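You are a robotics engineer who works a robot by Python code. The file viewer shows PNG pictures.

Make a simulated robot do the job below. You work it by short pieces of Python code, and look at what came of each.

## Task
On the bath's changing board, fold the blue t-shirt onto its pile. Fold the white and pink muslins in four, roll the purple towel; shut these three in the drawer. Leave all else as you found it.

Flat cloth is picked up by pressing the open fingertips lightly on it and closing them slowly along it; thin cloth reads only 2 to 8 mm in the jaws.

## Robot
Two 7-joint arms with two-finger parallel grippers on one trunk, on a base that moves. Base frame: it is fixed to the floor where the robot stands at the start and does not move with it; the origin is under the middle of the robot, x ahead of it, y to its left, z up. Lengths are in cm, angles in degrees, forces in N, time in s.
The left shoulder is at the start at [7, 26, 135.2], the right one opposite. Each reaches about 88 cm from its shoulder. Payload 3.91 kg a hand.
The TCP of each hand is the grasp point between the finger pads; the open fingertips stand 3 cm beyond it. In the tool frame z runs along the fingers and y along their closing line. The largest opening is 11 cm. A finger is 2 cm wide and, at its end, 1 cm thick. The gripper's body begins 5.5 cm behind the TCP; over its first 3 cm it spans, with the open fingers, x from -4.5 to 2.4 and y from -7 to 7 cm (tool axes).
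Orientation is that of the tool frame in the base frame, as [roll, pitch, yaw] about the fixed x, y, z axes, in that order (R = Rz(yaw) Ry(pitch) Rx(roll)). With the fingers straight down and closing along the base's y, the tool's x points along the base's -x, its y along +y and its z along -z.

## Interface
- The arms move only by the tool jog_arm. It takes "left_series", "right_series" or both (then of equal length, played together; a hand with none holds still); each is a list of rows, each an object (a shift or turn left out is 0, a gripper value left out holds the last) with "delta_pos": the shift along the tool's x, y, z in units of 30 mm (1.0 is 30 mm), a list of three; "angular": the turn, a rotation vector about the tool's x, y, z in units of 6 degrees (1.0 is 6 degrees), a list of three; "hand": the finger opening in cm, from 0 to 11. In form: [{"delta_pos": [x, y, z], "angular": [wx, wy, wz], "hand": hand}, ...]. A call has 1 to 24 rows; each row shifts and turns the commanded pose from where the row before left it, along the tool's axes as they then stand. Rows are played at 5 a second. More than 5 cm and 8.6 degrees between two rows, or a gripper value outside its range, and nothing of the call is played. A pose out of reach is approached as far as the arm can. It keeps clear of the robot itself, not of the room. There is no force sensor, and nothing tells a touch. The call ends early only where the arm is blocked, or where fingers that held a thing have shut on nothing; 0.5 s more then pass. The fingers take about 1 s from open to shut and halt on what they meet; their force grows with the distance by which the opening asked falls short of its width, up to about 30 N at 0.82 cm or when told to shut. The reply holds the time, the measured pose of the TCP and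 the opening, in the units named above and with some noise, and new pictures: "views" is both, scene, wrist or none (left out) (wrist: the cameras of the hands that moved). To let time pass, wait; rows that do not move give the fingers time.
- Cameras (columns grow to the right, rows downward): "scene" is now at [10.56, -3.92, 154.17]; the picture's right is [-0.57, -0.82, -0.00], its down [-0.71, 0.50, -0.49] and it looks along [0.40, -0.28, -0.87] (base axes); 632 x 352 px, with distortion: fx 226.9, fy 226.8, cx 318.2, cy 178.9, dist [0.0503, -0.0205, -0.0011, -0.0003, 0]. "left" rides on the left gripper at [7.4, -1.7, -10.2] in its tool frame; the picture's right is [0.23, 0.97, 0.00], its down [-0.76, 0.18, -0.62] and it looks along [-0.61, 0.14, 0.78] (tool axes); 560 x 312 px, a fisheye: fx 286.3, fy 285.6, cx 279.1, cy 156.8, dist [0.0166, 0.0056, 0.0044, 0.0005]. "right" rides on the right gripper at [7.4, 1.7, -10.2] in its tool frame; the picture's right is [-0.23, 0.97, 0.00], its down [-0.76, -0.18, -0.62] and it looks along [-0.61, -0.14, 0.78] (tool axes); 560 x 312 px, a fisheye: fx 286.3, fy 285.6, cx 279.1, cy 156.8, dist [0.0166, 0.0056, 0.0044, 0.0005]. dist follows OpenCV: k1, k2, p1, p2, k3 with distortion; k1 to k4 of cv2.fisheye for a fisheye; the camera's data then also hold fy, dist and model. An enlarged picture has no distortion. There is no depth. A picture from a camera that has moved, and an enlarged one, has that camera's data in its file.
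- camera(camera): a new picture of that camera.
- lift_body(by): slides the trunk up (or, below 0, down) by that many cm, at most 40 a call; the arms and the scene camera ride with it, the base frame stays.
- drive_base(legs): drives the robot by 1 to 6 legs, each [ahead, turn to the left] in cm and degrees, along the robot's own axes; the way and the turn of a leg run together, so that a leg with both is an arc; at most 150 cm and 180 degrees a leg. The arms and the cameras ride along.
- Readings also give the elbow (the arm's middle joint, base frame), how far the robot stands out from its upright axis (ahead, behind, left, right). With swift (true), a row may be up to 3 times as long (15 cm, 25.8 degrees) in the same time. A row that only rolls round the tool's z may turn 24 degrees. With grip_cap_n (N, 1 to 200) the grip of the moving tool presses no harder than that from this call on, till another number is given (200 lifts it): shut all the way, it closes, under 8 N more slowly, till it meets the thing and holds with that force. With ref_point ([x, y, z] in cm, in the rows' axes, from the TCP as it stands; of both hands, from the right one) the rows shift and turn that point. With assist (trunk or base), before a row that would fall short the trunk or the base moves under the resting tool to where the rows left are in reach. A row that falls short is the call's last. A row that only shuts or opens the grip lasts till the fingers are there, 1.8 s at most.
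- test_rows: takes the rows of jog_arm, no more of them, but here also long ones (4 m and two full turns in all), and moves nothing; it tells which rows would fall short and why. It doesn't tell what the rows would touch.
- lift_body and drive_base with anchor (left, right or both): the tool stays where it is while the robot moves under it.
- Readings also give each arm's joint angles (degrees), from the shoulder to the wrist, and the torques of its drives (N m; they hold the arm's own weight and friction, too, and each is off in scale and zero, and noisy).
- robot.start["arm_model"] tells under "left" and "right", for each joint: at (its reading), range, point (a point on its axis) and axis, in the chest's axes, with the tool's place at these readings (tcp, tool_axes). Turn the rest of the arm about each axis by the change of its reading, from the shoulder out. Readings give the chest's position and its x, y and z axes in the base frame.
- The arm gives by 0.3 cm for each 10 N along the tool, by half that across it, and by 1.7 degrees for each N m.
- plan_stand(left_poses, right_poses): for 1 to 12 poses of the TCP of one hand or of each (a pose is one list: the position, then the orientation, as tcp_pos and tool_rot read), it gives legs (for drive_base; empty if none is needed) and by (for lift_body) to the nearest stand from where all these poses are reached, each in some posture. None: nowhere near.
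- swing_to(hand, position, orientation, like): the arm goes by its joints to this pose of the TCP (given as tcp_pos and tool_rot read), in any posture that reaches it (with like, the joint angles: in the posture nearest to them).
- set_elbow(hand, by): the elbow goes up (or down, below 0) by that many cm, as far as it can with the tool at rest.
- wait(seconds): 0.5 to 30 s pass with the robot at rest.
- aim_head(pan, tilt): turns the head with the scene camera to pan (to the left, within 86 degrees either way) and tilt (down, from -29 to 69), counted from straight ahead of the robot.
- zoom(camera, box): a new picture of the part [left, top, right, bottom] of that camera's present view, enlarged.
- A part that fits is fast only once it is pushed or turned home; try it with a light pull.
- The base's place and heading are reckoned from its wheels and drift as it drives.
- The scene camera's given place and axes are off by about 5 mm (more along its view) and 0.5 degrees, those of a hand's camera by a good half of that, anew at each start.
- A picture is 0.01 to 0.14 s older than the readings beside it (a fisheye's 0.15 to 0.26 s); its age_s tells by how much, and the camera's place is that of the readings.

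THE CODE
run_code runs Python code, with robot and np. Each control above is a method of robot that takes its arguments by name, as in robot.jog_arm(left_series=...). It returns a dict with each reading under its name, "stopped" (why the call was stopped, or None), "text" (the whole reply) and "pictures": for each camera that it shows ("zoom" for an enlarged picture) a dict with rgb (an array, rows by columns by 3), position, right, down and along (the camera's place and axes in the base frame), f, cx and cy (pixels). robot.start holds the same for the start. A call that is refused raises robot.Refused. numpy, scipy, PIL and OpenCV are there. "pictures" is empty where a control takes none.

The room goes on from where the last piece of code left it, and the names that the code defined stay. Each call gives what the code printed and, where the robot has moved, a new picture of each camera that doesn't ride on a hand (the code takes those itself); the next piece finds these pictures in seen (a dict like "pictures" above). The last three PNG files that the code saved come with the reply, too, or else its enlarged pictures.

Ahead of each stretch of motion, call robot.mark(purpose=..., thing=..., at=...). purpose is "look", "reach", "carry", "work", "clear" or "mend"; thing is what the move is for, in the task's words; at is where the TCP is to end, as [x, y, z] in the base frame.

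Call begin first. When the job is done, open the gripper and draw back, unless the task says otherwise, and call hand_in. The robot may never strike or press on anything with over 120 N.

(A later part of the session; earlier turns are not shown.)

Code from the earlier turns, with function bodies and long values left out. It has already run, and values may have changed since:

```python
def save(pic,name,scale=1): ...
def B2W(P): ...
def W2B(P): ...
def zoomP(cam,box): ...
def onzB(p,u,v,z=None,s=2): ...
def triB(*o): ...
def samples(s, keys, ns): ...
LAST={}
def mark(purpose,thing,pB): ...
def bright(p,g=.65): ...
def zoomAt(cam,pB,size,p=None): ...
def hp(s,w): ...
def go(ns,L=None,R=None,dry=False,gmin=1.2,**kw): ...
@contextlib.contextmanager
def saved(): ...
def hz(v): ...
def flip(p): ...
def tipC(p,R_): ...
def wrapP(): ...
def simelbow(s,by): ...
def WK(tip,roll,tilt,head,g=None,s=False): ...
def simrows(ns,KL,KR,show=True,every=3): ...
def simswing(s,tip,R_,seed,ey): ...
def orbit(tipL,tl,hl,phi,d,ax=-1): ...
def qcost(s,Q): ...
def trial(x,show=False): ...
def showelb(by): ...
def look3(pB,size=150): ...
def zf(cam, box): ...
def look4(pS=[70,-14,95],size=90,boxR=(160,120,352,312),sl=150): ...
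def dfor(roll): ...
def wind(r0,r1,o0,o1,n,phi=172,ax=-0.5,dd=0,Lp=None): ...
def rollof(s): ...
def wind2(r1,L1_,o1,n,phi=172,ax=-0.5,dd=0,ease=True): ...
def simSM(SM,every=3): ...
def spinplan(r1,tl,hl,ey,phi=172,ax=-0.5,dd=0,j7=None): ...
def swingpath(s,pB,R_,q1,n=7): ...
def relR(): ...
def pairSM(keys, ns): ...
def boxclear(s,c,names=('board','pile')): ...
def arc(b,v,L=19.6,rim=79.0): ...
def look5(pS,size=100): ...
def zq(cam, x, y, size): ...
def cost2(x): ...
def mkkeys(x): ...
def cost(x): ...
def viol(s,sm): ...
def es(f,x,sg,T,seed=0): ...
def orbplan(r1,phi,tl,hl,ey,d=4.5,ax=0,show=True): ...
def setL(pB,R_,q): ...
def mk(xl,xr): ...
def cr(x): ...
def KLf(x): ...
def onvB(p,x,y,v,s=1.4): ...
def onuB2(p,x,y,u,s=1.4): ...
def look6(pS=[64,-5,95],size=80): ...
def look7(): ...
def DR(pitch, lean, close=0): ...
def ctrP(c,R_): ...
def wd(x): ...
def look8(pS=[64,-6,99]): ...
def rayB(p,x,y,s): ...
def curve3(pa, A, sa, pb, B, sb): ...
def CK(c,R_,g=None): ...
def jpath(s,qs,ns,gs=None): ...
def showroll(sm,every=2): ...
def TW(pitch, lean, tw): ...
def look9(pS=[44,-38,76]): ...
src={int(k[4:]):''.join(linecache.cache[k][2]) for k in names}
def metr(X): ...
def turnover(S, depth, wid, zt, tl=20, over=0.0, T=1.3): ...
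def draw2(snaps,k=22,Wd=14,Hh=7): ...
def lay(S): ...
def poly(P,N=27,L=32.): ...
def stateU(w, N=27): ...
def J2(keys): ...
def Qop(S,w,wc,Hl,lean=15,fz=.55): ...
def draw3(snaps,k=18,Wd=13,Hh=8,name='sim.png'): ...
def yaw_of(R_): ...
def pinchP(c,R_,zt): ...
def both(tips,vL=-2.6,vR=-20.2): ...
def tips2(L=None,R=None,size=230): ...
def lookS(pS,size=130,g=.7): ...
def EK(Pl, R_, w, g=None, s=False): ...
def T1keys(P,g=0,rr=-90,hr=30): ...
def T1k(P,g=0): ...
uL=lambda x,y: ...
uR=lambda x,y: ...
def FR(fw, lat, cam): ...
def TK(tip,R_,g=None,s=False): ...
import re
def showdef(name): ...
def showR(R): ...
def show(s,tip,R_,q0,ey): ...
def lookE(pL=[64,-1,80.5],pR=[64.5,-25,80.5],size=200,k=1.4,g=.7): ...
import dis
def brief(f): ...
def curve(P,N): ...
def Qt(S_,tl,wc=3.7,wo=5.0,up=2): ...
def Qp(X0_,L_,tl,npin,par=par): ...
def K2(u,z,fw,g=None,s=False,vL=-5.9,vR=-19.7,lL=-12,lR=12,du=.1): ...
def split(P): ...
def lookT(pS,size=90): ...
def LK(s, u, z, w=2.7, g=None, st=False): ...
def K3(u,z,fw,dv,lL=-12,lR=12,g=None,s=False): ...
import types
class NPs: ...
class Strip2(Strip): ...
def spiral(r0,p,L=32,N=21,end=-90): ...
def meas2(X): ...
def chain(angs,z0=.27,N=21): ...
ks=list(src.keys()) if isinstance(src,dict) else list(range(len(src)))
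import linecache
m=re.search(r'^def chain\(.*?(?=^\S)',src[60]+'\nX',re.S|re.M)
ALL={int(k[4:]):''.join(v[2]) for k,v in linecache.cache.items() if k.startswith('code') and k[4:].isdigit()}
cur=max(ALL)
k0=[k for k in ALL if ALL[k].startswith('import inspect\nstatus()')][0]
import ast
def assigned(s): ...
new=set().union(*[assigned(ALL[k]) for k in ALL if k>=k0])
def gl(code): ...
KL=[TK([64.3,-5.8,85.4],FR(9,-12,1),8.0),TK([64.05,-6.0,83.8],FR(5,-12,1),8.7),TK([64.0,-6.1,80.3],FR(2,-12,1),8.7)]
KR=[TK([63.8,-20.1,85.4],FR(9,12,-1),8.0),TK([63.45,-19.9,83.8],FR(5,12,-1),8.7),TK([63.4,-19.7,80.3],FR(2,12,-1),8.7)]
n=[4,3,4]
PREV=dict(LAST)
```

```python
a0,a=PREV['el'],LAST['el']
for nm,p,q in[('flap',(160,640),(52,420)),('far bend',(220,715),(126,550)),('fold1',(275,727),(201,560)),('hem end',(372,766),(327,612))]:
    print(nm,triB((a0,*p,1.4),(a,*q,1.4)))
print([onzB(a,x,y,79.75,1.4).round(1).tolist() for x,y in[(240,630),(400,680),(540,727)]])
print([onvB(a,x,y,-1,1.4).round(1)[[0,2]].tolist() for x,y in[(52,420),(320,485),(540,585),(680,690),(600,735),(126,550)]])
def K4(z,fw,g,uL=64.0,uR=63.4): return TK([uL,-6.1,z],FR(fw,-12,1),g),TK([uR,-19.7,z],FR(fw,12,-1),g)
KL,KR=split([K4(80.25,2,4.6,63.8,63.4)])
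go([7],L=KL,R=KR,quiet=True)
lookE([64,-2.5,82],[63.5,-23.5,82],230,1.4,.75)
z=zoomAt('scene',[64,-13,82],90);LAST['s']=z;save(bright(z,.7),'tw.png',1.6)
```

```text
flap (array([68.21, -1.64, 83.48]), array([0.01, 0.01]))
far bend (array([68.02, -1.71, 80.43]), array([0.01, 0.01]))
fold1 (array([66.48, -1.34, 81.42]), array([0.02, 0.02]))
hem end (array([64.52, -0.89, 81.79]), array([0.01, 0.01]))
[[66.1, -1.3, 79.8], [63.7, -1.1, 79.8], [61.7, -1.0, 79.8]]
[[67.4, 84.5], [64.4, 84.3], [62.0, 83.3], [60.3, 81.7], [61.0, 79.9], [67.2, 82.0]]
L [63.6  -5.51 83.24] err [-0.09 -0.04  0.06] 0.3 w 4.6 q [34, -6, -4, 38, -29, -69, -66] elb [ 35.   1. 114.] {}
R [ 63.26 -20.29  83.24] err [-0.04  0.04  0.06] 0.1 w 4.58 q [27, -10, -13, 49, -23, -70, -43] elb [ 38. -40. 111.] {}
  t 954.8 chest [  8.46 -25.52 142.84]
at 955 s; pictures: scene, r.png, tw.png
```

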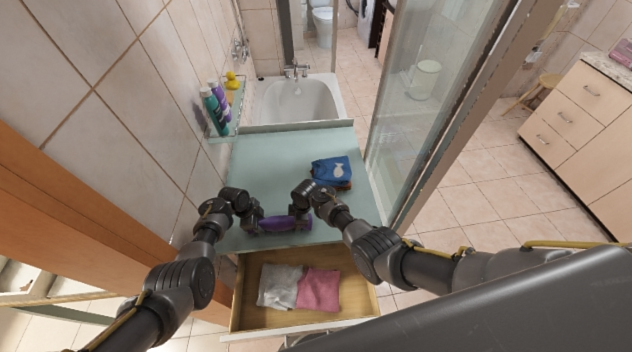

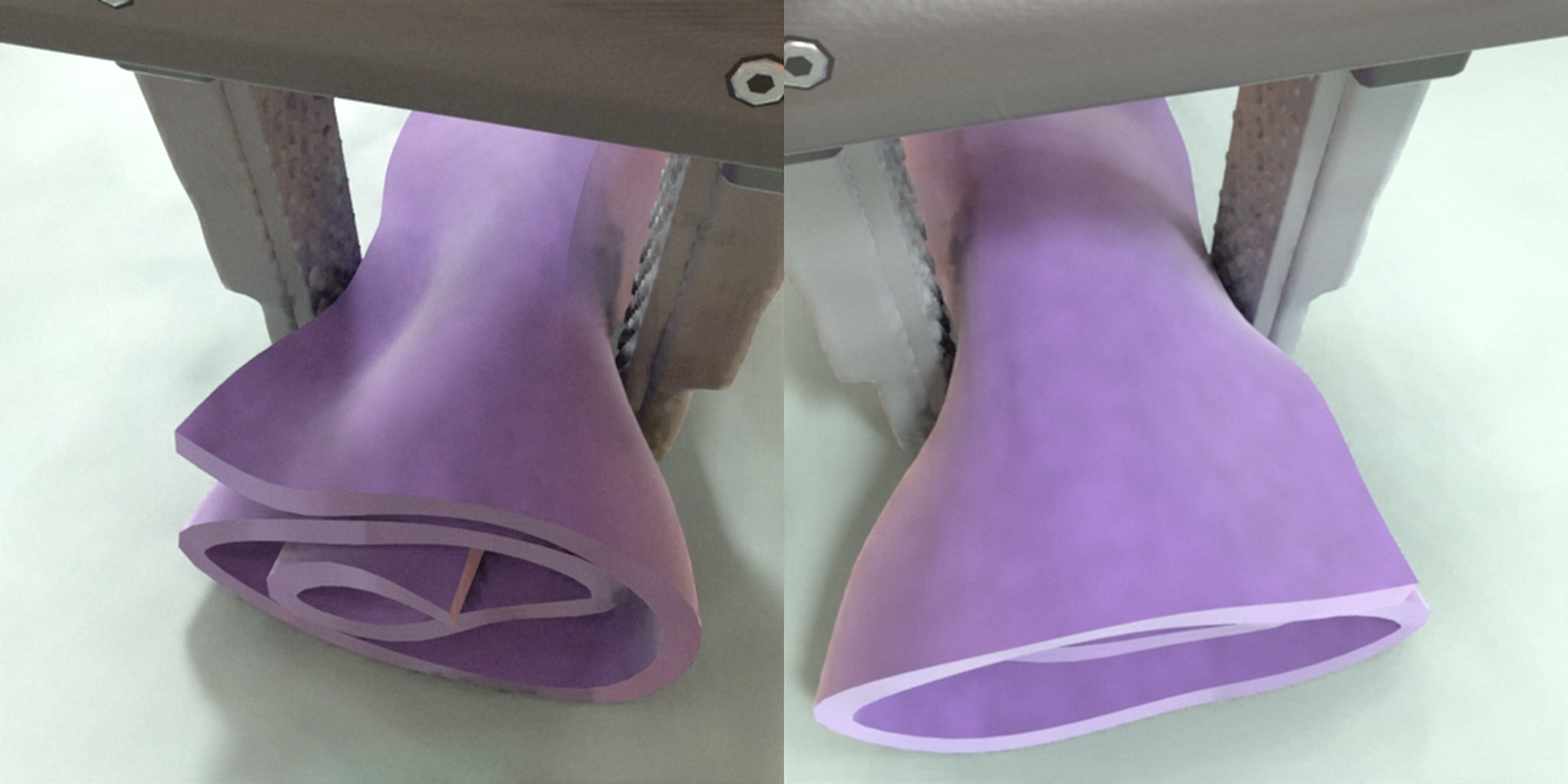

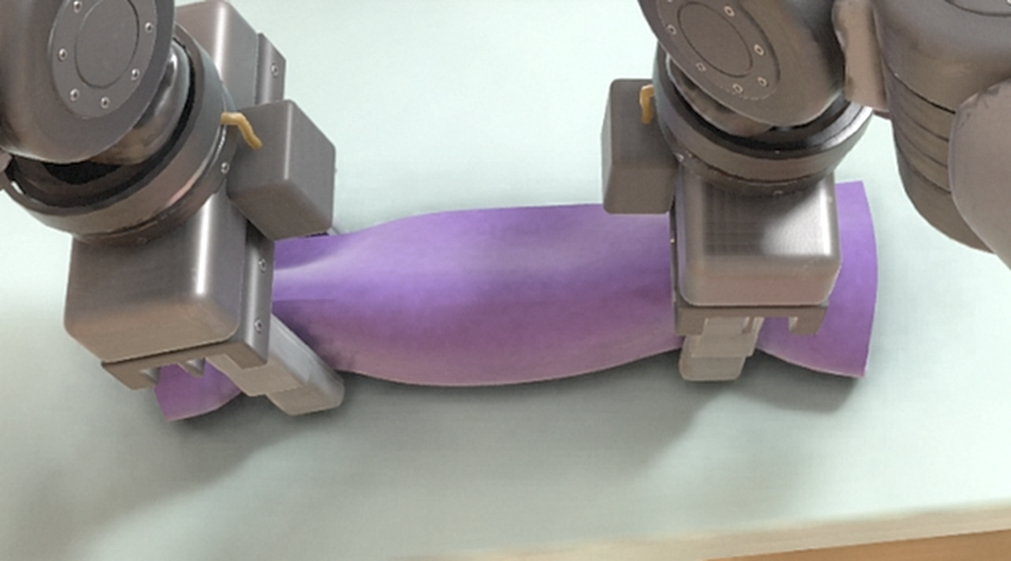

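```python
KL,KR=split([K4(80.2,2,2.8,63.8,63.4)])
try: go([4],L=KL,R=KR,quiet=True)
except RuntimeError as e: print(e)
def K3(u,z,fw,dv,lL=-12,lR=12,g=None,s=False): return K2(u,z,fw,g,s,vL=-6.1+dv,vR=-19.7+dv,lL=lL,lR=lR,du=-.2)
KL,KR=split([K3(62.8,84.6,16,-.8,-14,15,g=2.8)])
mark('carry','purple towel',tipC([55,-22,70.3],FR(40,0,1)))
go([5],L=KL,R=KR,quiet=True)
lookE([62.5,-3,85.5],[62.5,-24,85.5],250,1.4,.75)
z=zoomAt('scene',[62,-14,86],90);LAST['s']=z;save(bright(z,.7),'tw.png',1.6)
```

```text
L [63.69 -5.55 83.24] err [-0.01 -0.08  0.11] 0.1 w 3.04 q [34, -6, -5, 38, -28, -69, -66] elb [ 35.   1. 114.] {}
R [ 63.21 -20.25  83.21] err [-0.09  0.07  0.08] 0.1 w 2.85 q [27, -10, -13, 50, -22, -69, -43] elb [ 38. -40. 111.] {}
  t 956.7 chest [  8.48 -25.52 142.84]
L [61.91 -6.26 87.41] err [-0.08 -0.05  0.01] 0.2 w 2.88 q [20, -5, -3, 69, -37, -71, -61] elb [ 27.   0. 108.] {}
R [ 61.82 -21.16  87.36] err [ 0.02  0.08 -0.03] 0.3 w 2.83 q [16, -4, -22, 75, -20, -70, -39] elb [ 32. -44. 107.] {}
  t 958.2 chest [  8.53 -25.5  142.84]
at 958 s; pictures: scene, r.png, tw.png
```

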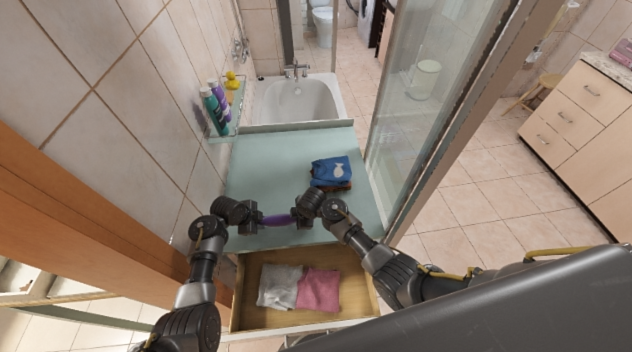

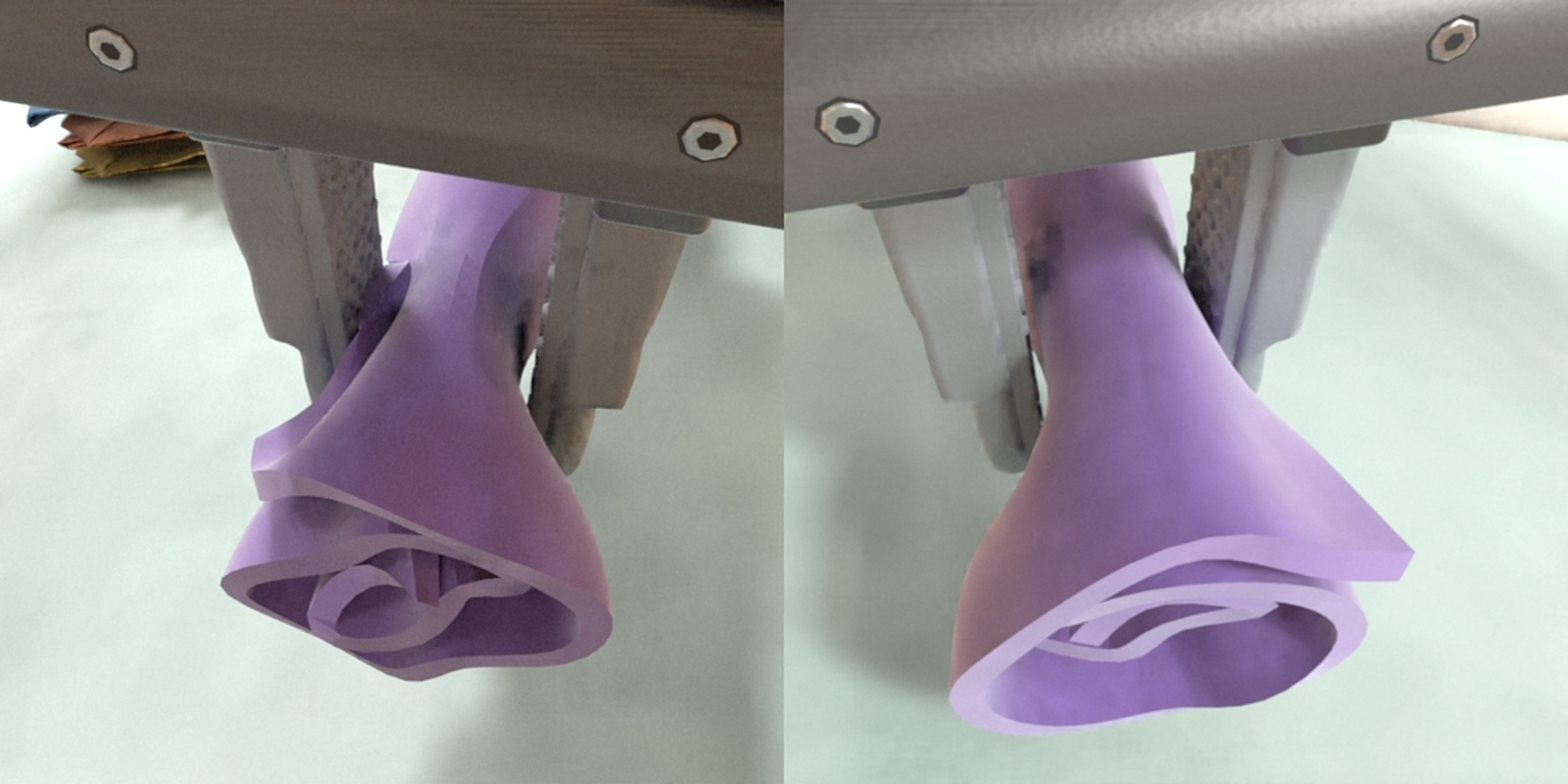

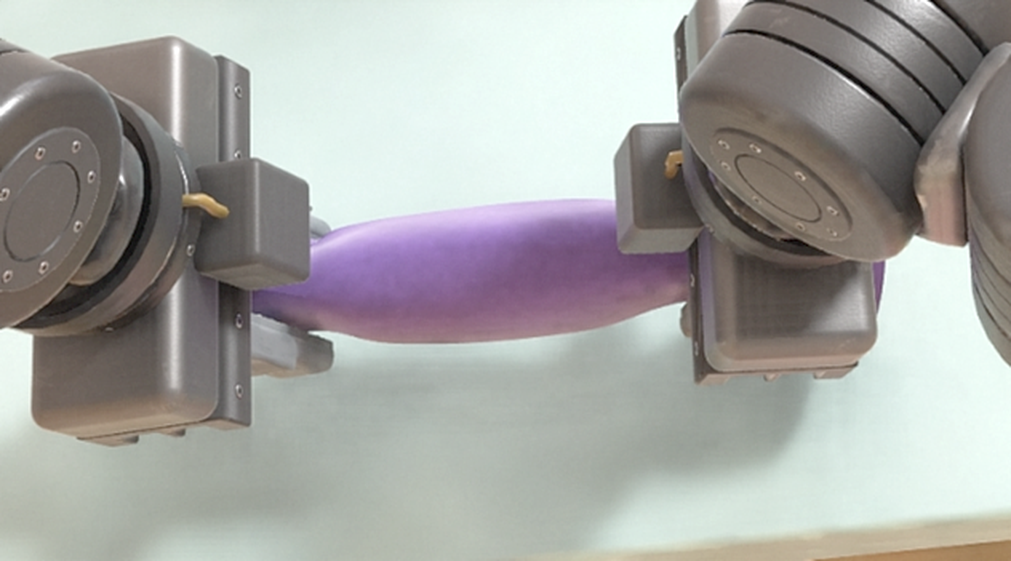

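```python
for u,z,fw,w in[(55.5,70.7,40,2.8),(54.5,70.7,40,2.8),(55.2,70.8,46,2.8),(54.0,71.3,42,4.6),(53.2,72,42,5.2),(54.5,71.4,46,4.6)]:
    kl,kr=K3(u,z,fw,-11,-18,16);o=[]
    for s,k in(('left',kl),('right',kr)):
        c=(B2W(k[0]),k[1],w);Pts=W2B(c[0]+hp(s,w)[0]@c[1].T);m=Pts[:,0]<51
        o.append('board %.1f floor %.1f low over muslins %.1f'%(boxclear(s,c,['board']),boxclear(s,c,['dfloor']),Pts[m,2].min()))
    print(u,z,fw,w,o)
P=[K3(56,85.6,32,-5,-18,21),K3(50.8,83,39,-9,-20,24),K3(50.2,75.5,42,-11,-20,21),K3(53,72.0,43,-11,-18,17),K3(55,70.8,43,-11,-18,16)];n=[5,4,5,3,3]
KL,KR=split(P)
print([round(float(boxclear('right',c,['board','dright'])),1) for c in samples('right',KR,n)]);print([round(float(boxclear('left',c,['board','wall'])),1) for c in samples('left',KL,n)])
with saved(): simrows(n,KL,KR,every=4)
go(n,L=KL,R=KR,dry=True)
```

```text
55.5 70.7 40 2.8 ['board 0.1 floor 0.9 low over muslins 70.7', 'board 0.2 floor 1.7 low over muslins 70.7']
54.5 70.7 40 2.8 ['board 0.8 floor 0.9 low over muslins 69.7', 'board 0.9 floor 1.7 low over muslins 69.8']
55.2 70.8 46 2.8 ['board 0.7 floor 0.8 low over muslins 70.2', 'board 0.8 floor 1.5 low over muslins 70.3']
54.0 71.3 42 4.6 ['board 0.1 floor 1.0 low over muslins 69.7', 'board 0.3 floor 1.7 low over muslins 69.7']
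53.2 72 42 5.2 ['board 0.1 floor 1.5 low over muslins 69.5', 'board 0.2 floor 2.2 low over muslins 70.2']
54.5 71.4 46 4.6 ['board 0.0 floor 0.9 low over muslins 69.5', 'board 0.2 floor 1.6 low over muslins 69.6']
[4.9, 5.0, 5.1, 5.1, 5.3, 5.6, 5.8, 5.3, 4.8, 4.1, 3.1, 2.6, 2.6, 2.7, 2.5, 1.6, 1.4, 1.1, 0.9, 0.7]
[4.0, 4.1, 4.2, 4.3, 4.4, 4.6, 4.9, 5.2, 5.3, 5.0, 4.0, 3.2, 3.1, 3.0, 2.5, 1.4, 1.2, 0.9, 0.7, 0.6]
   3 L[5, -1, -13, 89, -28, -60, -61] m5 el[17, 1, 105] R[6, 11, -40, 95, -2, -60, -39] m11 el[27, -54, 106] d15.1 ax7.5 gap8.0 arm11.2
   7 L[-6, 3, -27, 95, -7, -47, -71] m7 el[10, 2, 105] R[-2, 20, -54, 101, 21, -47, -48] m17 el[22, -61, 106] d15.2 ax7.6 gap8.0 arm11.7
  11 L[-7, 1, -32, 83, 1, -33, -76] m6 el[9, 0, 105] R[-4, 20, -55, 90, 26, -35, -49] m17 el[21, -60, 106] d15.1 ax7.5 gap8.0 arm11.3
  15 L[-2, -2, -32, 64, 4, -19, -77] m3 el[13, -2, 105] R[-1, 14, -56, 73, 28, -26, -48] m13 el[22, -56, 105] d15.0 ax7.1 gap8.0 arm10.2
  19 L[5, -5, -31, 50, 3, -13, -76] m1 el[18, -3, 106] R[3, 10, -54, 62, 26, -22, -45] m10 el[24, -53, 105] d15.0 ax7.0 gap8.0 arm9.8
   {'left': (0.0, {'board': (1.7, 13)}), 'right': (0.01, {'board': (2.0, 14), 'dright': (2.1, 15)})} steps [(2.2, 3.8), (2.2, 3.9)]
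rows 20 max step 2.2 cm 3.9 deg
  left q [5, -5, -31, 50, 3, -13, -76] ikerr 0.00 dq 6 maxJ5 36 elb [ 18.  -3. 106.] {'board': (1.7, 13)}
  right q [3, 10, -54, 62, 26, -22, -45] ikerr 0.01 dq 7 maxJ5 28 elb [ 24. -53. 105.] {'board': (2.0, 14), 'dright': (2.1, 15)}
  test: every row is in reach
at 958 s; pictures: scene
```

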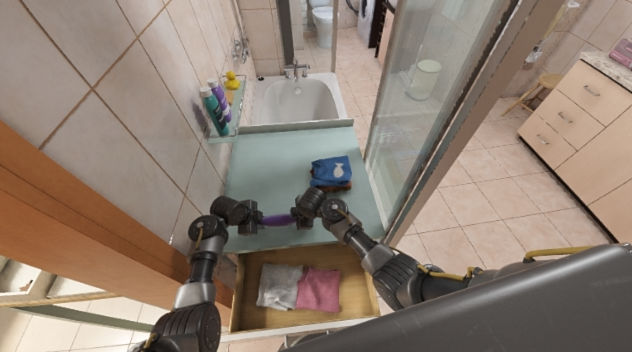

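```python
for dv,lL in[(-10,-18),(-10,-24),(-10,-12)]:
    P=[K3(56,85.6,32,-4.5,lL,20),K3(50.8,83,39,dv+2,lL-1,22),K3(50.2,75.5,42,dv,lL-1,20),K3(52.6,72.0,43,dv,lL,17),K3(54.5,70.7,43,dv,lL,16)];n=[5,4,5,3,3]
    KL,KR=split(P)
    print(dv,lL,[round(float(boxclear('right',c,['board','dright'])),1) for c in samples('right',KR,n)][-6:],[round(float(boxclear('left',c,['board','wall'])),1) for c in samples('left',KL,n)][-6:])
    with saved(): simrows(n,KL,KR,every=20)
```

```text
-10 -18 [2.6, 1.9, 1.6, 1.4, 1.2, 1.2] [2.6, 1.7, 1.5, 1.3, 1.1, 1.1]
  19 L[4, -4, -30, 52, 2, -13, -77] m2 el[17, -2, 106] R[5, 10, -60, 61, 28, -24, -42] m10 el[25, -53, 105] d15.0 ax7.0 gap8.0 arm9.8
   {'left': (0.0, {'board': (2.2, 13)}), 'right': (0.01, {'board': (2.4, 14), 'dright': (2.8, 15)})} steps [(2.1, 3.9), (2.1, 3.9)]
-10 -24 [2.6, 1.9, 1.6, 1.4, 1.2, 1.2] [2.5, 1.6, 1.5, 1.3, 1.1, 0.9]
  19 L[3, -7, -16, 51, -9, -12, -87] m1 el[17, -3, 106] R[5, 10, -60, 61, 28, -24, -42] m10 el[25, -53, 105] d15.3 ax8.1 gap8.0 arm10.7
   {'left': (0.0, {'board': (2.0, 13)}), 'right': (0.01, {'board': (2.4, 14), 'dright': (2.8, 15)})} steps [(2.1, 4.3), (2.1, 3.9)]
-10 -12 [2.6, 1.9, 1.6, 1.4, 1.2, 1.2] [2.7, 1.7, 1.5, 1.3, 1.1, 1.0]
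  19 L[7, -2, -46, 51, 13, -16, -65] m3 el[18, -1, 106] R[5, 10, -60, 61, 28, -24, -42] m10 el[25, -53, 105] d14.7 ax6.0 gap8.0 arm8.9
   {'left': (0.01, {'board': (2.3, 13)}), 'right': (0.01, {'board': (2.4, 14), 'dright': (2.8, 15)})} steps [(2.1, 3.9), (2.1, 3.9)]
at 958 s; pictures: none, as the robot has not moved
```

```python
dv,lL=-10,-14
P=[K3(56,85.6,32,-4.5,lL,20),K3(50.8,83,39,dv+2,lL,21),K3(50.2,75.5,42,dv,lL,19),K3(52.6,72.0,43,dv,lL,17),K3(54.5,70.7,43,dv,lL,16)];n=[5,4,5,3,3]
KL,KR=split(P)
mark('carry','purple towel',KL[-1][0])
go(n[:4],L=KL[:4],R=KR[:4],quiet=True)
def lookD(pL=[53,-13,72],pR=[53,-33,72],size=270):
    lookE(pL,pR,size,1.4,.6)
    z=zoomAt('scene',[51,-23,71],110);LAST['s']=z;save(bright(z,.6),'tw.png',1.6)
lookD()
```

```text
L [ 50.62 -15.56  74.13] err [ 0.04 -0.   -0.03] 0.4 w 2.85 q [2, 0, -41, 60, 11, -19, -69] elb [ 15.  -0. 105.] {}
R [ 50.41 -30.28  74.14] err [ 0.01  0.08 -0.  ] 0.1 w 2.81 q [2, 12, -60, 68, 30, -26, -44] elb [ 24. -55. 106.] {}
  t 962.1 chest [  8.56 -25.52 142.91]
at 962 s; pictures: scene, r.png, tw.png
```

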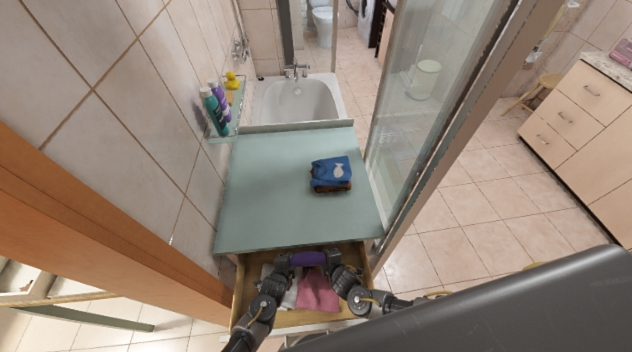

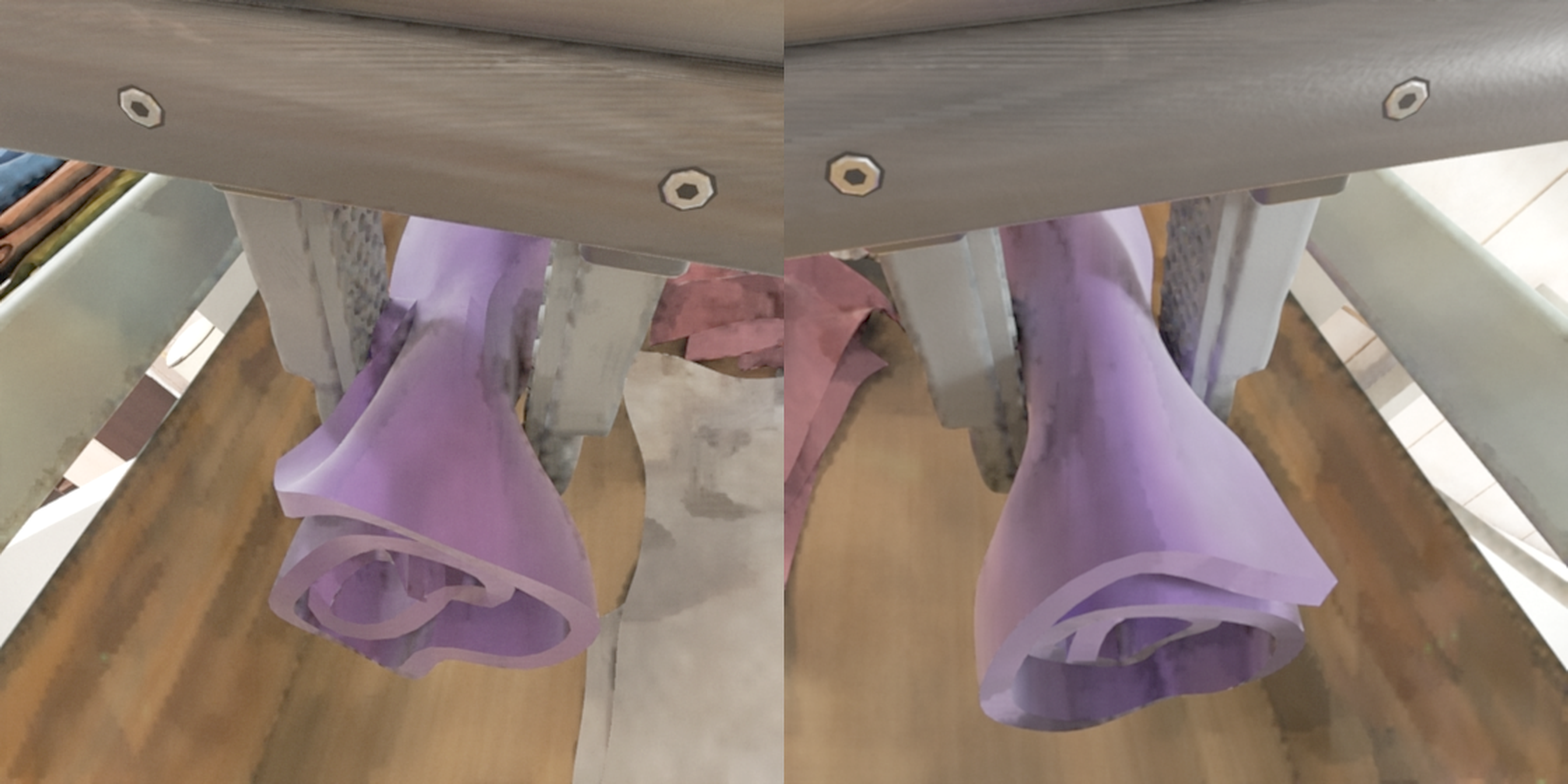

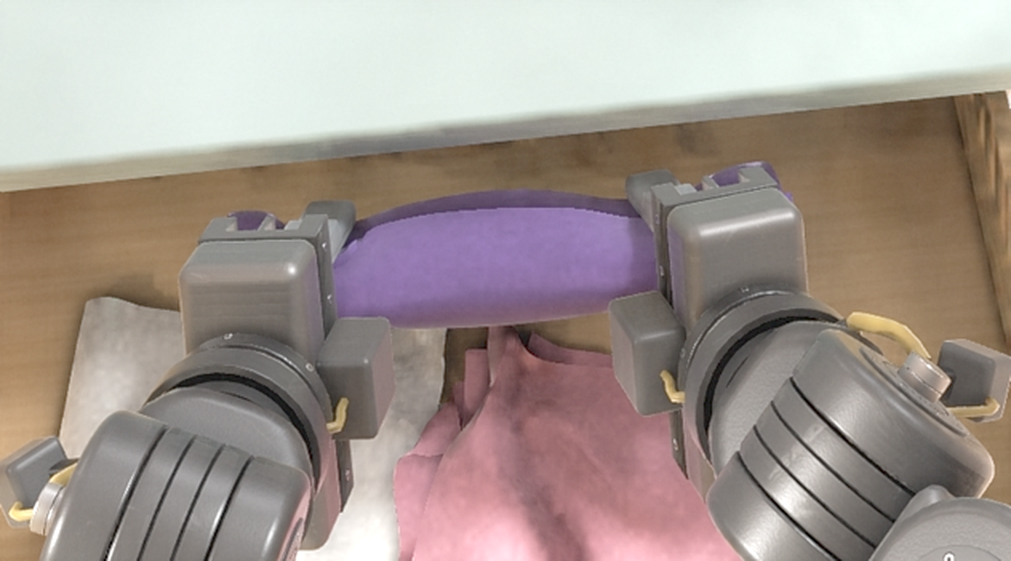

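```python
P=[K3(54.5,70.7,43,dv,lL,16,s=True),K3(53.25,70.85,43,dv,lL,16,g=4.6)];n=[3,5]
KL,KR=split(P)
for s,K in(('left',KL),('right',KR)): print([(round(float(boxclear(s,c,['board'])),1),round(float(boxclear(s,c,['dfloor'])),1)) for c in samples(s,K,n)])
go(n,L=KL,R=KR,quiet=True)
lookD([54,-13,70.5],[54,-33,70.5],250)
```

```text
[(1.3, 1.7), (1.1, 1.2), (1.0, 0.9), (1.1, 0.9), (1.0, 0.7), (0.9, 0.6), (1.1, 0.6), (1.0, 0.5)]
[(1.4, 2.4), (1.2, 1.8), (1.2, 1.6), (1.2, 1.6), (1.1, 1.4), (1.1, 1.3), (1.3, 1.3), (1.2, 1.2)]
L [ 51.18 -15.57  72.99] err [-0.06 -0.01 -0.02] 0.1 w 4.58 q [4, -2, -41, 54, 11, -16, -69] elb [ 16.  -1. 105.] {}
R [ 51.07 -30.32  72.97] err [ 0.02 -0.   -0.03] 0.3 w 4.62 q [4, 10, -60, 63, 29, -24, -43] elb [ 24. -54. 105.] {'dright': (2.9, 15)}
  t 964.1 chest [  8.55 -25.51 142.91]
at 964 s; pictures: scene, r.png, tw.png
```

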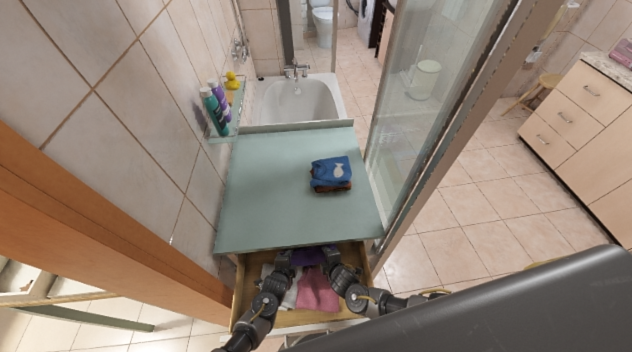

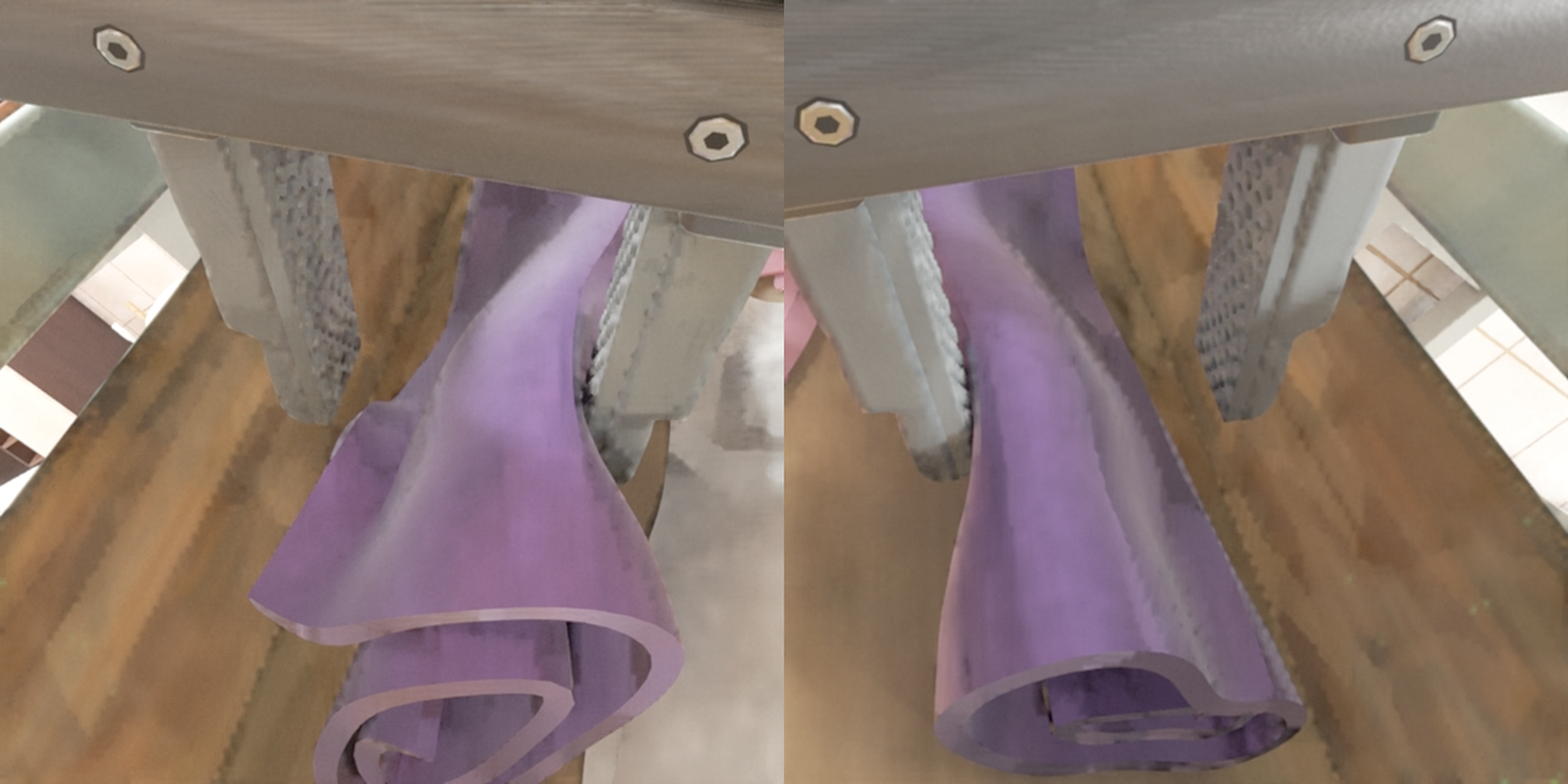

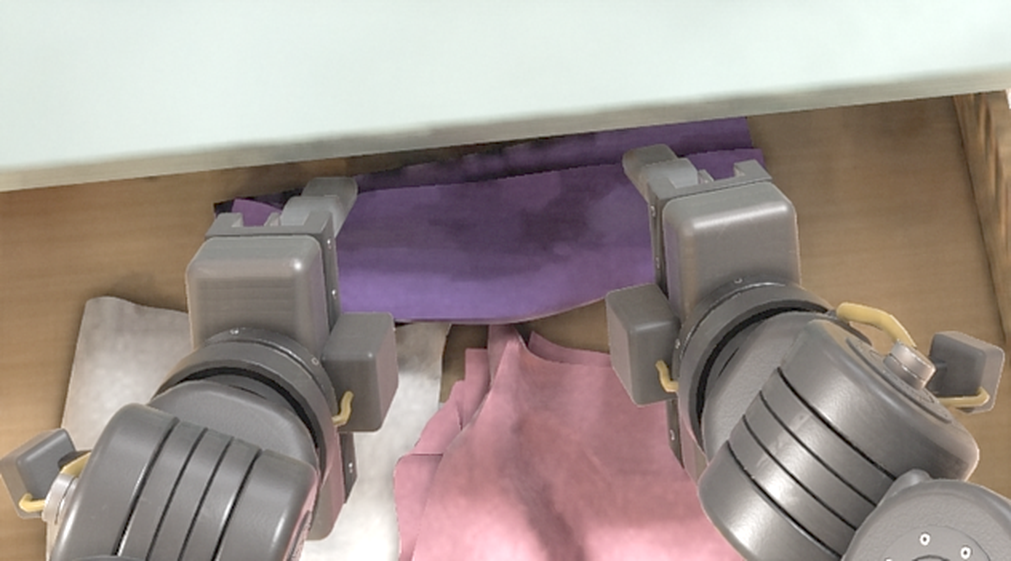

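```python
P=[K3(52.2,71.5,45,dv,lL,16,g=4.6),K3(50.2,73.3,47,dv,lL,16,g=4.6),K3(48.0,76.0,47,dv,lL,17,g=2.5)];n=[3,3,3]
KL,KR=split(P)
for s,K in(('left',KL),('right',KR)):
    print([(round(float(boxclear(s,c,['board'])),1),round(float(boxclear(s,c,['dfloor'])),1)) for c in samples(s,K,n)])
mark('clear','purple towel',KL[-1][0])
go(n,L=KL,R=KR,quiet=True)
PREV=dict(LAST)
lookD([54,-13,70],[54,-33,70],220)
```

```text
[(1.1, 0.6), (1.3, 0.8), (1.4, 1.1), (1.6, 1.5), (2.1, 2.1), (2.9, 2.8), (3.9, 3.9), (5.1, 5.4), (5.8, 6.2)]
[(1.3, 1.3), (1.4, 1.5), (1.6, 1.7), (1.7, 2.1), (2.3, 2.7), (2.8, 3.4), (3.4, 4.5), (4.5, 5.9), (5.2, 6.8)]
L [ 45.78 -15.56  78.  ] err [-0.06  0.04 -0.02] 0.2 w 2.46 q [-7, 4, -43, 76, 18, -21, -76] elb [  8.   1. 105.] {}
R [ 45.65 -30.34  77.97] err [-0.01 -0.03 -0.03] 0.1 w 2.53 q [-3, 14, -66, 79, 44, -28, -53] elb [ 20. -57. 106.] {}
  t 966.2 chest [  8.51 -25.53 142.88]
at 966 s; pictures: scene, r.png, tw.png
```

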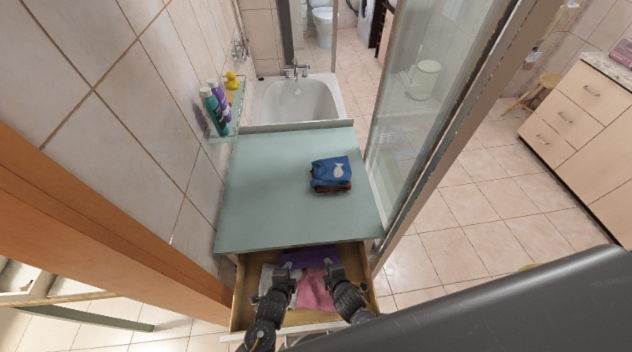

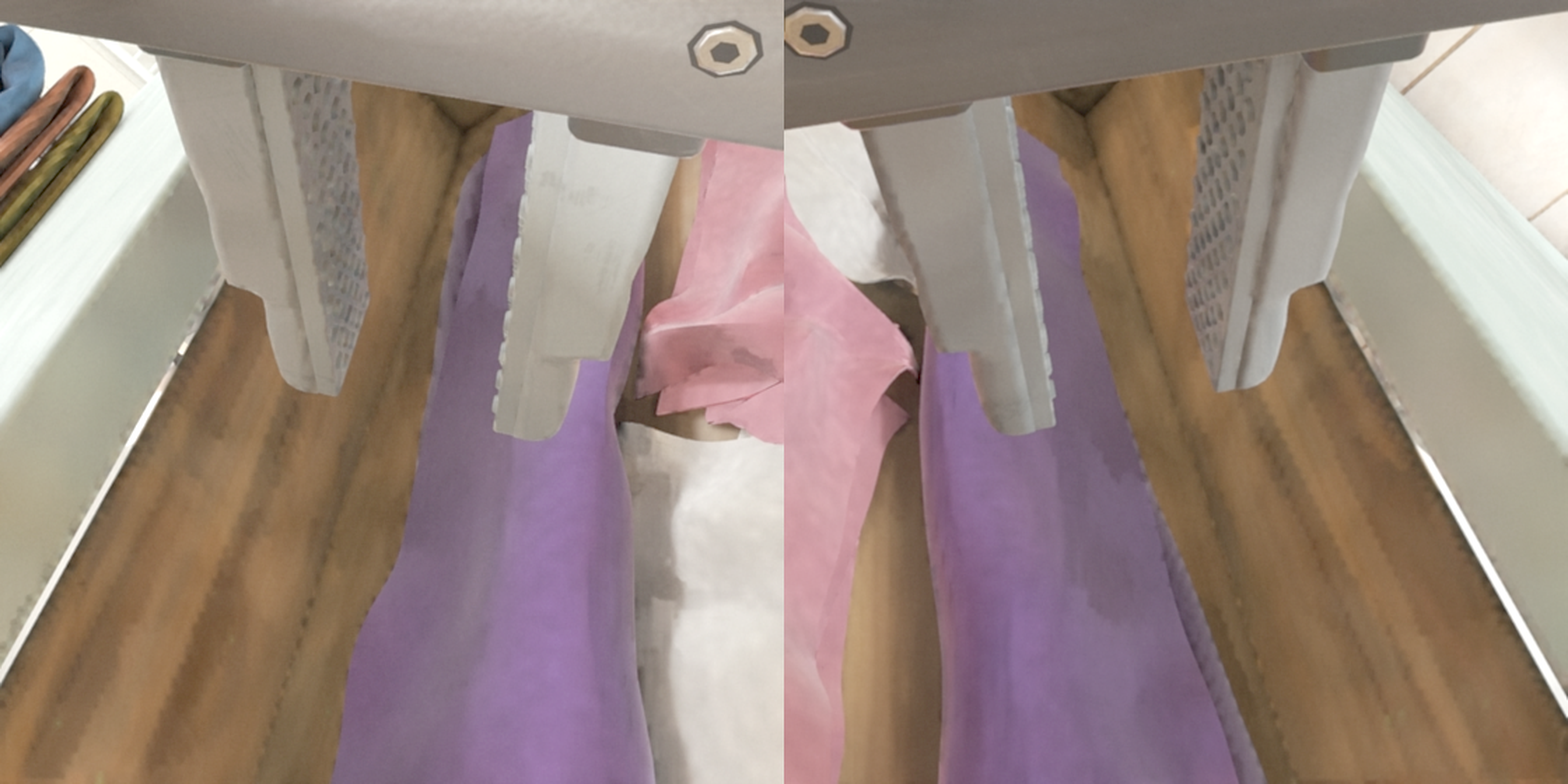

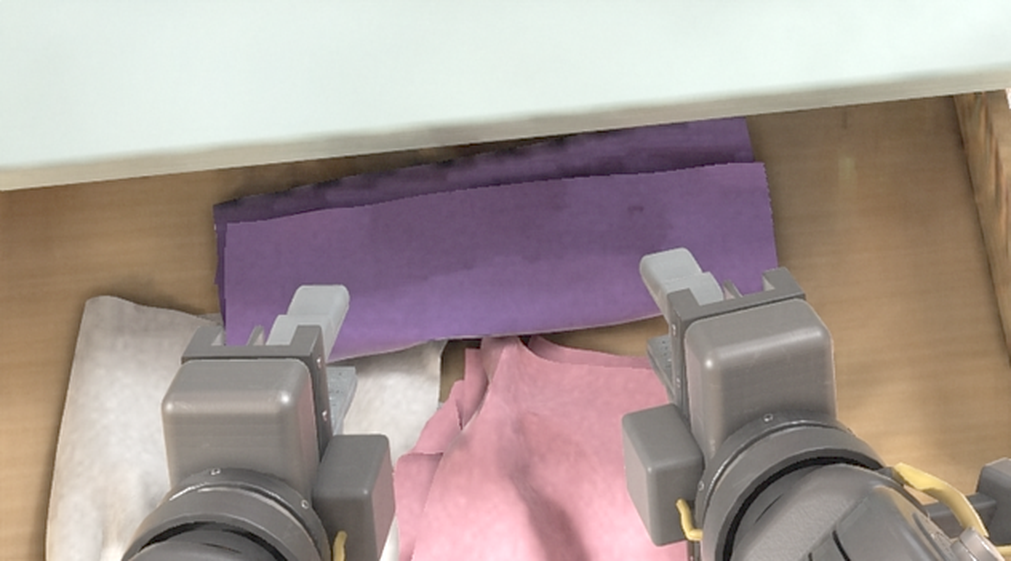

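```python
zs=LAST['s']
print('far',[onzB(zs,x,y,69.3,1.6).round(1).tolist() for x,y in[(215,205),(350,177),(500,143),(620,128),(747,117)]])
print('flap',[onzB(zs,x,y,70.8,1.6).round(1).tolist() for x,y in[(226,222),(350,204),(500,185),(620,173),(764,163)]])
print('near',[onzB(zs,x,y,69.6,1.6).round(1).tolist() for x,y in[(335,360),(440,340),(520,336),(650,318)]])
a=flip(zoomP('left',[0,0,560,312]));b=flip(zoomP('right',[0,0,560,312]));LAST['fl']=a;LAST['fr']=b
save(np.hstack([bright(a,.6),bright(b,.6)]),'r.png',1.4)
print('R flap corner?',)
```

```text
far [[56.4, -10.4, 69.3], [57.0, -16.5, 69.3], [57.9, -23.4, 69.3], [58.0, -28.9, 69.3], [57.9, -34.8, 69.3]]
flap [[55.0, -11.1, 70.8], [55.2, -16.6, 70.8], [55.4, -23.3, 70.8], [55.4, -28.6, 70.8], [55.1, -35.1, 70.8]]
near [[49.0, -15.6, 69.6], [49.3, -20.1, 69.6], [49.1, -23.6, 69.6], [49.3, -29.3, 69.6]]
R flap corner?
at 966 s; pictures: r.png
```

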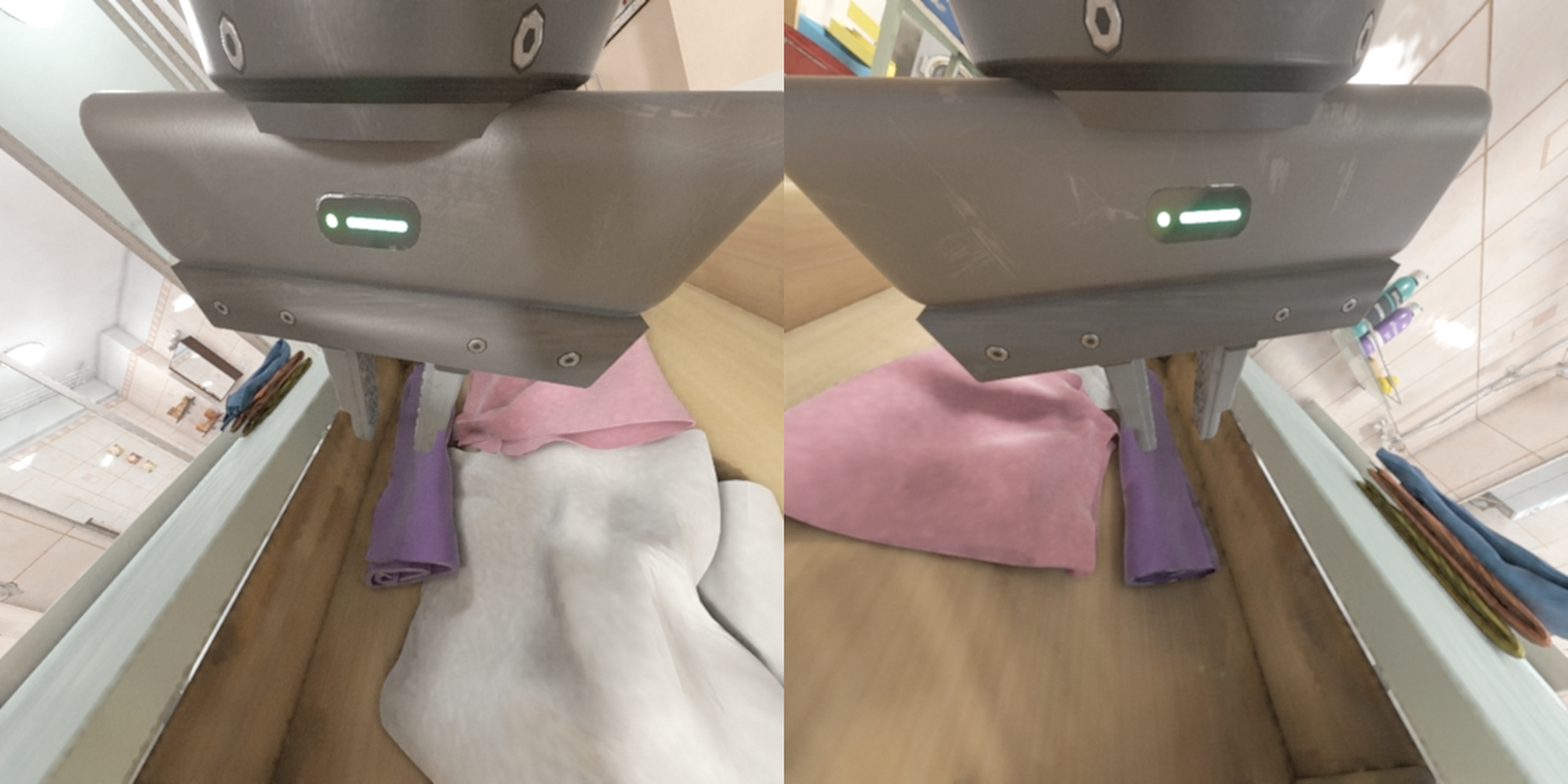

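```python
lookE([52.5,-10.7,69.5],[53.5,-35,69.5],100,1.4,.55)
a,b=LAST['el'],LAST['er'];print(W2B(a['position']),W2B(b['position']))
```

```text
[38.35 -6.83 82.98] [ 38.44 -39.42  82.73]
at 966 s; pictures: r.png
```

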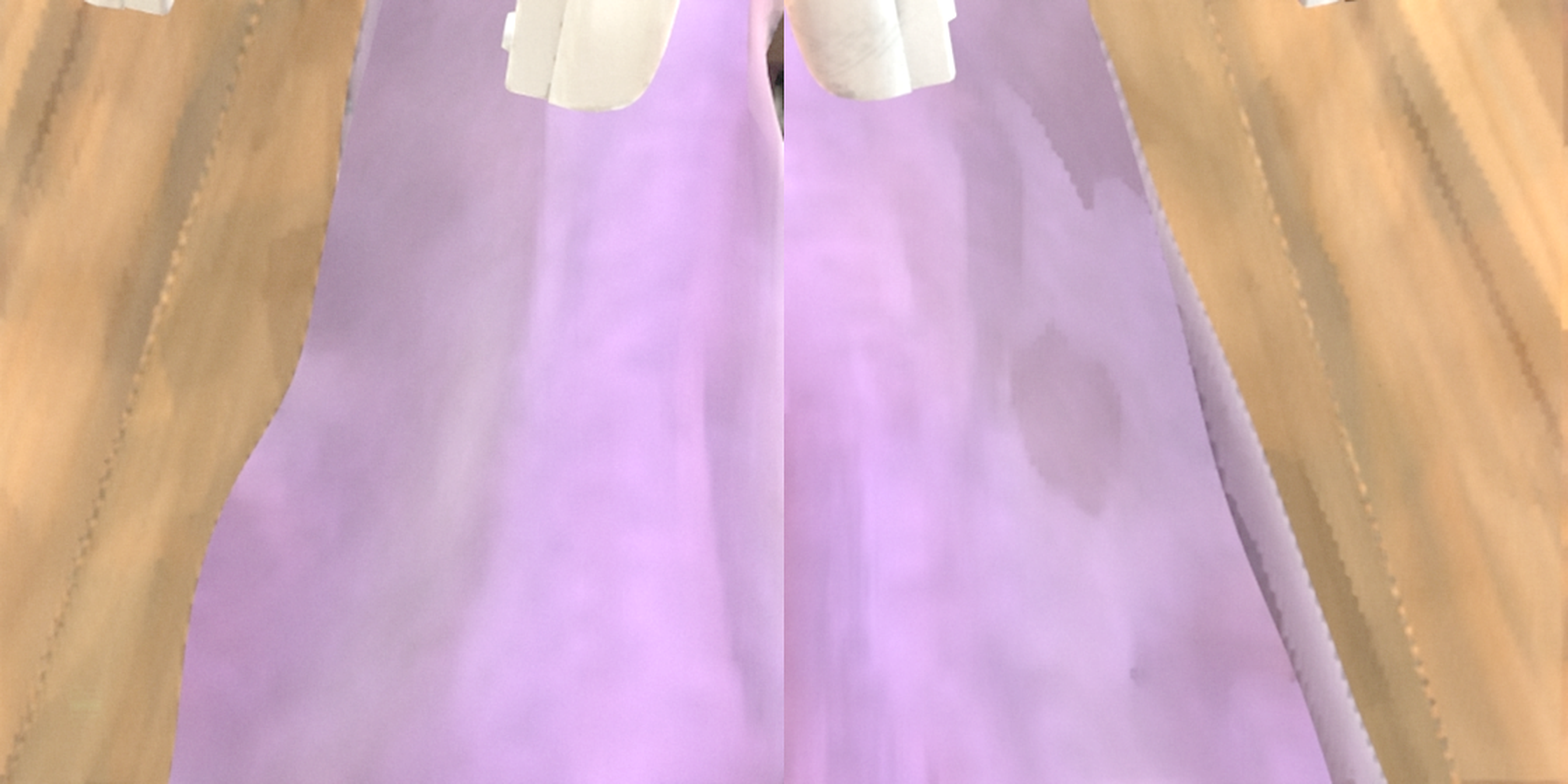

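```python
a=flip(zoomP('left',[221,0,311,90]));b=flip(zoomP('right',[239,0,329,90]));LAST['el']=a;LAST['er']=b
save(np.hstack([bright(a,.7),bright(b,.7)]),'r.png',1.4)
```

```text
at 966 s; pictures: r.png
```

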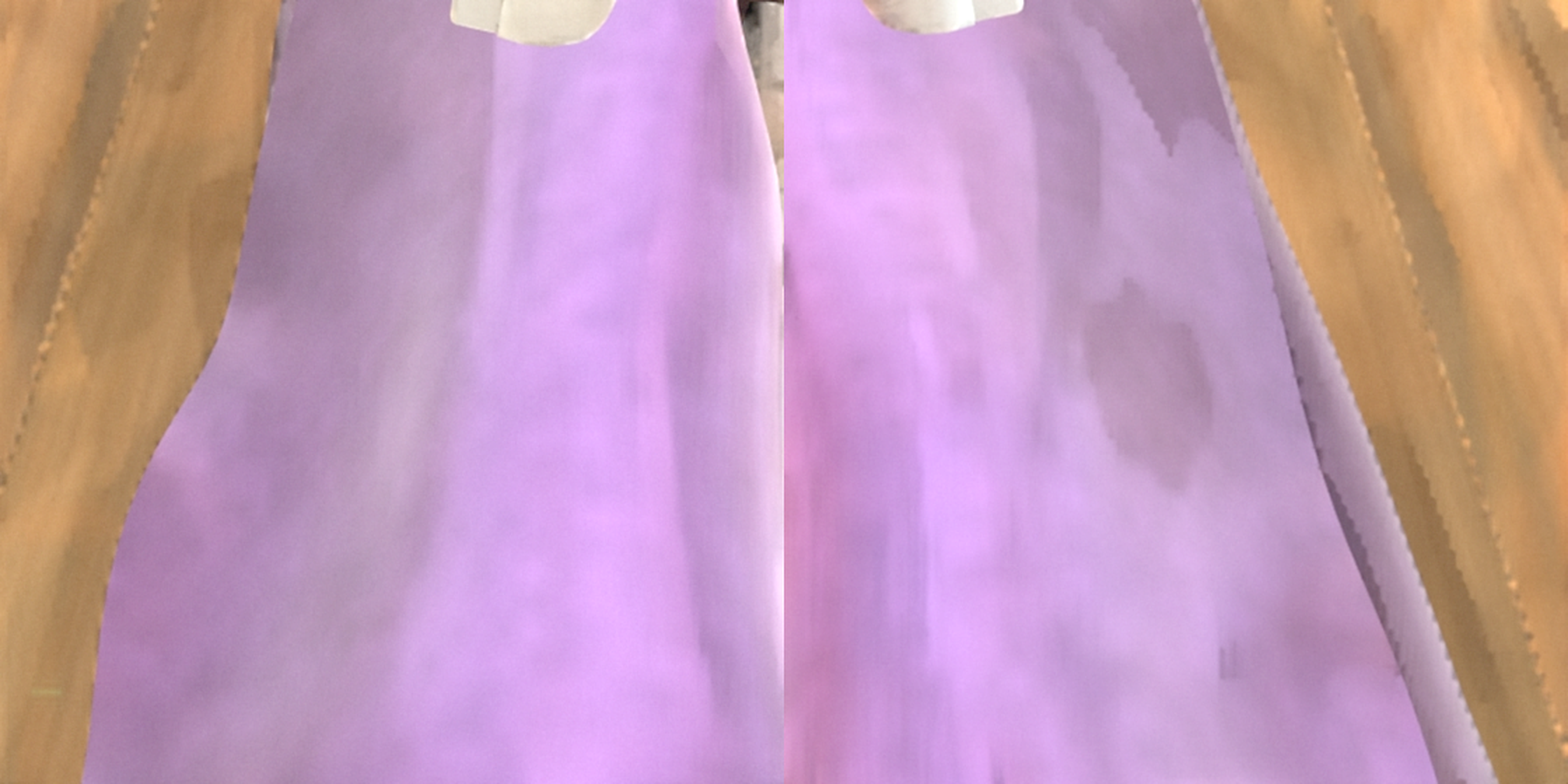

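```python
a=flip(zoomP('left',[206,0,326,10]));b=flip(zoomP('right',[224,0,344,10]));LAST['el']=a;LAST['er']=b
print(a['rgb'].shape)
save(np.hstack([bright(a,.8),bright(b,.8)]),'r.png',1.4)
```

```text
(560, 560, 3)
at 966 s; pictures: r.png
```

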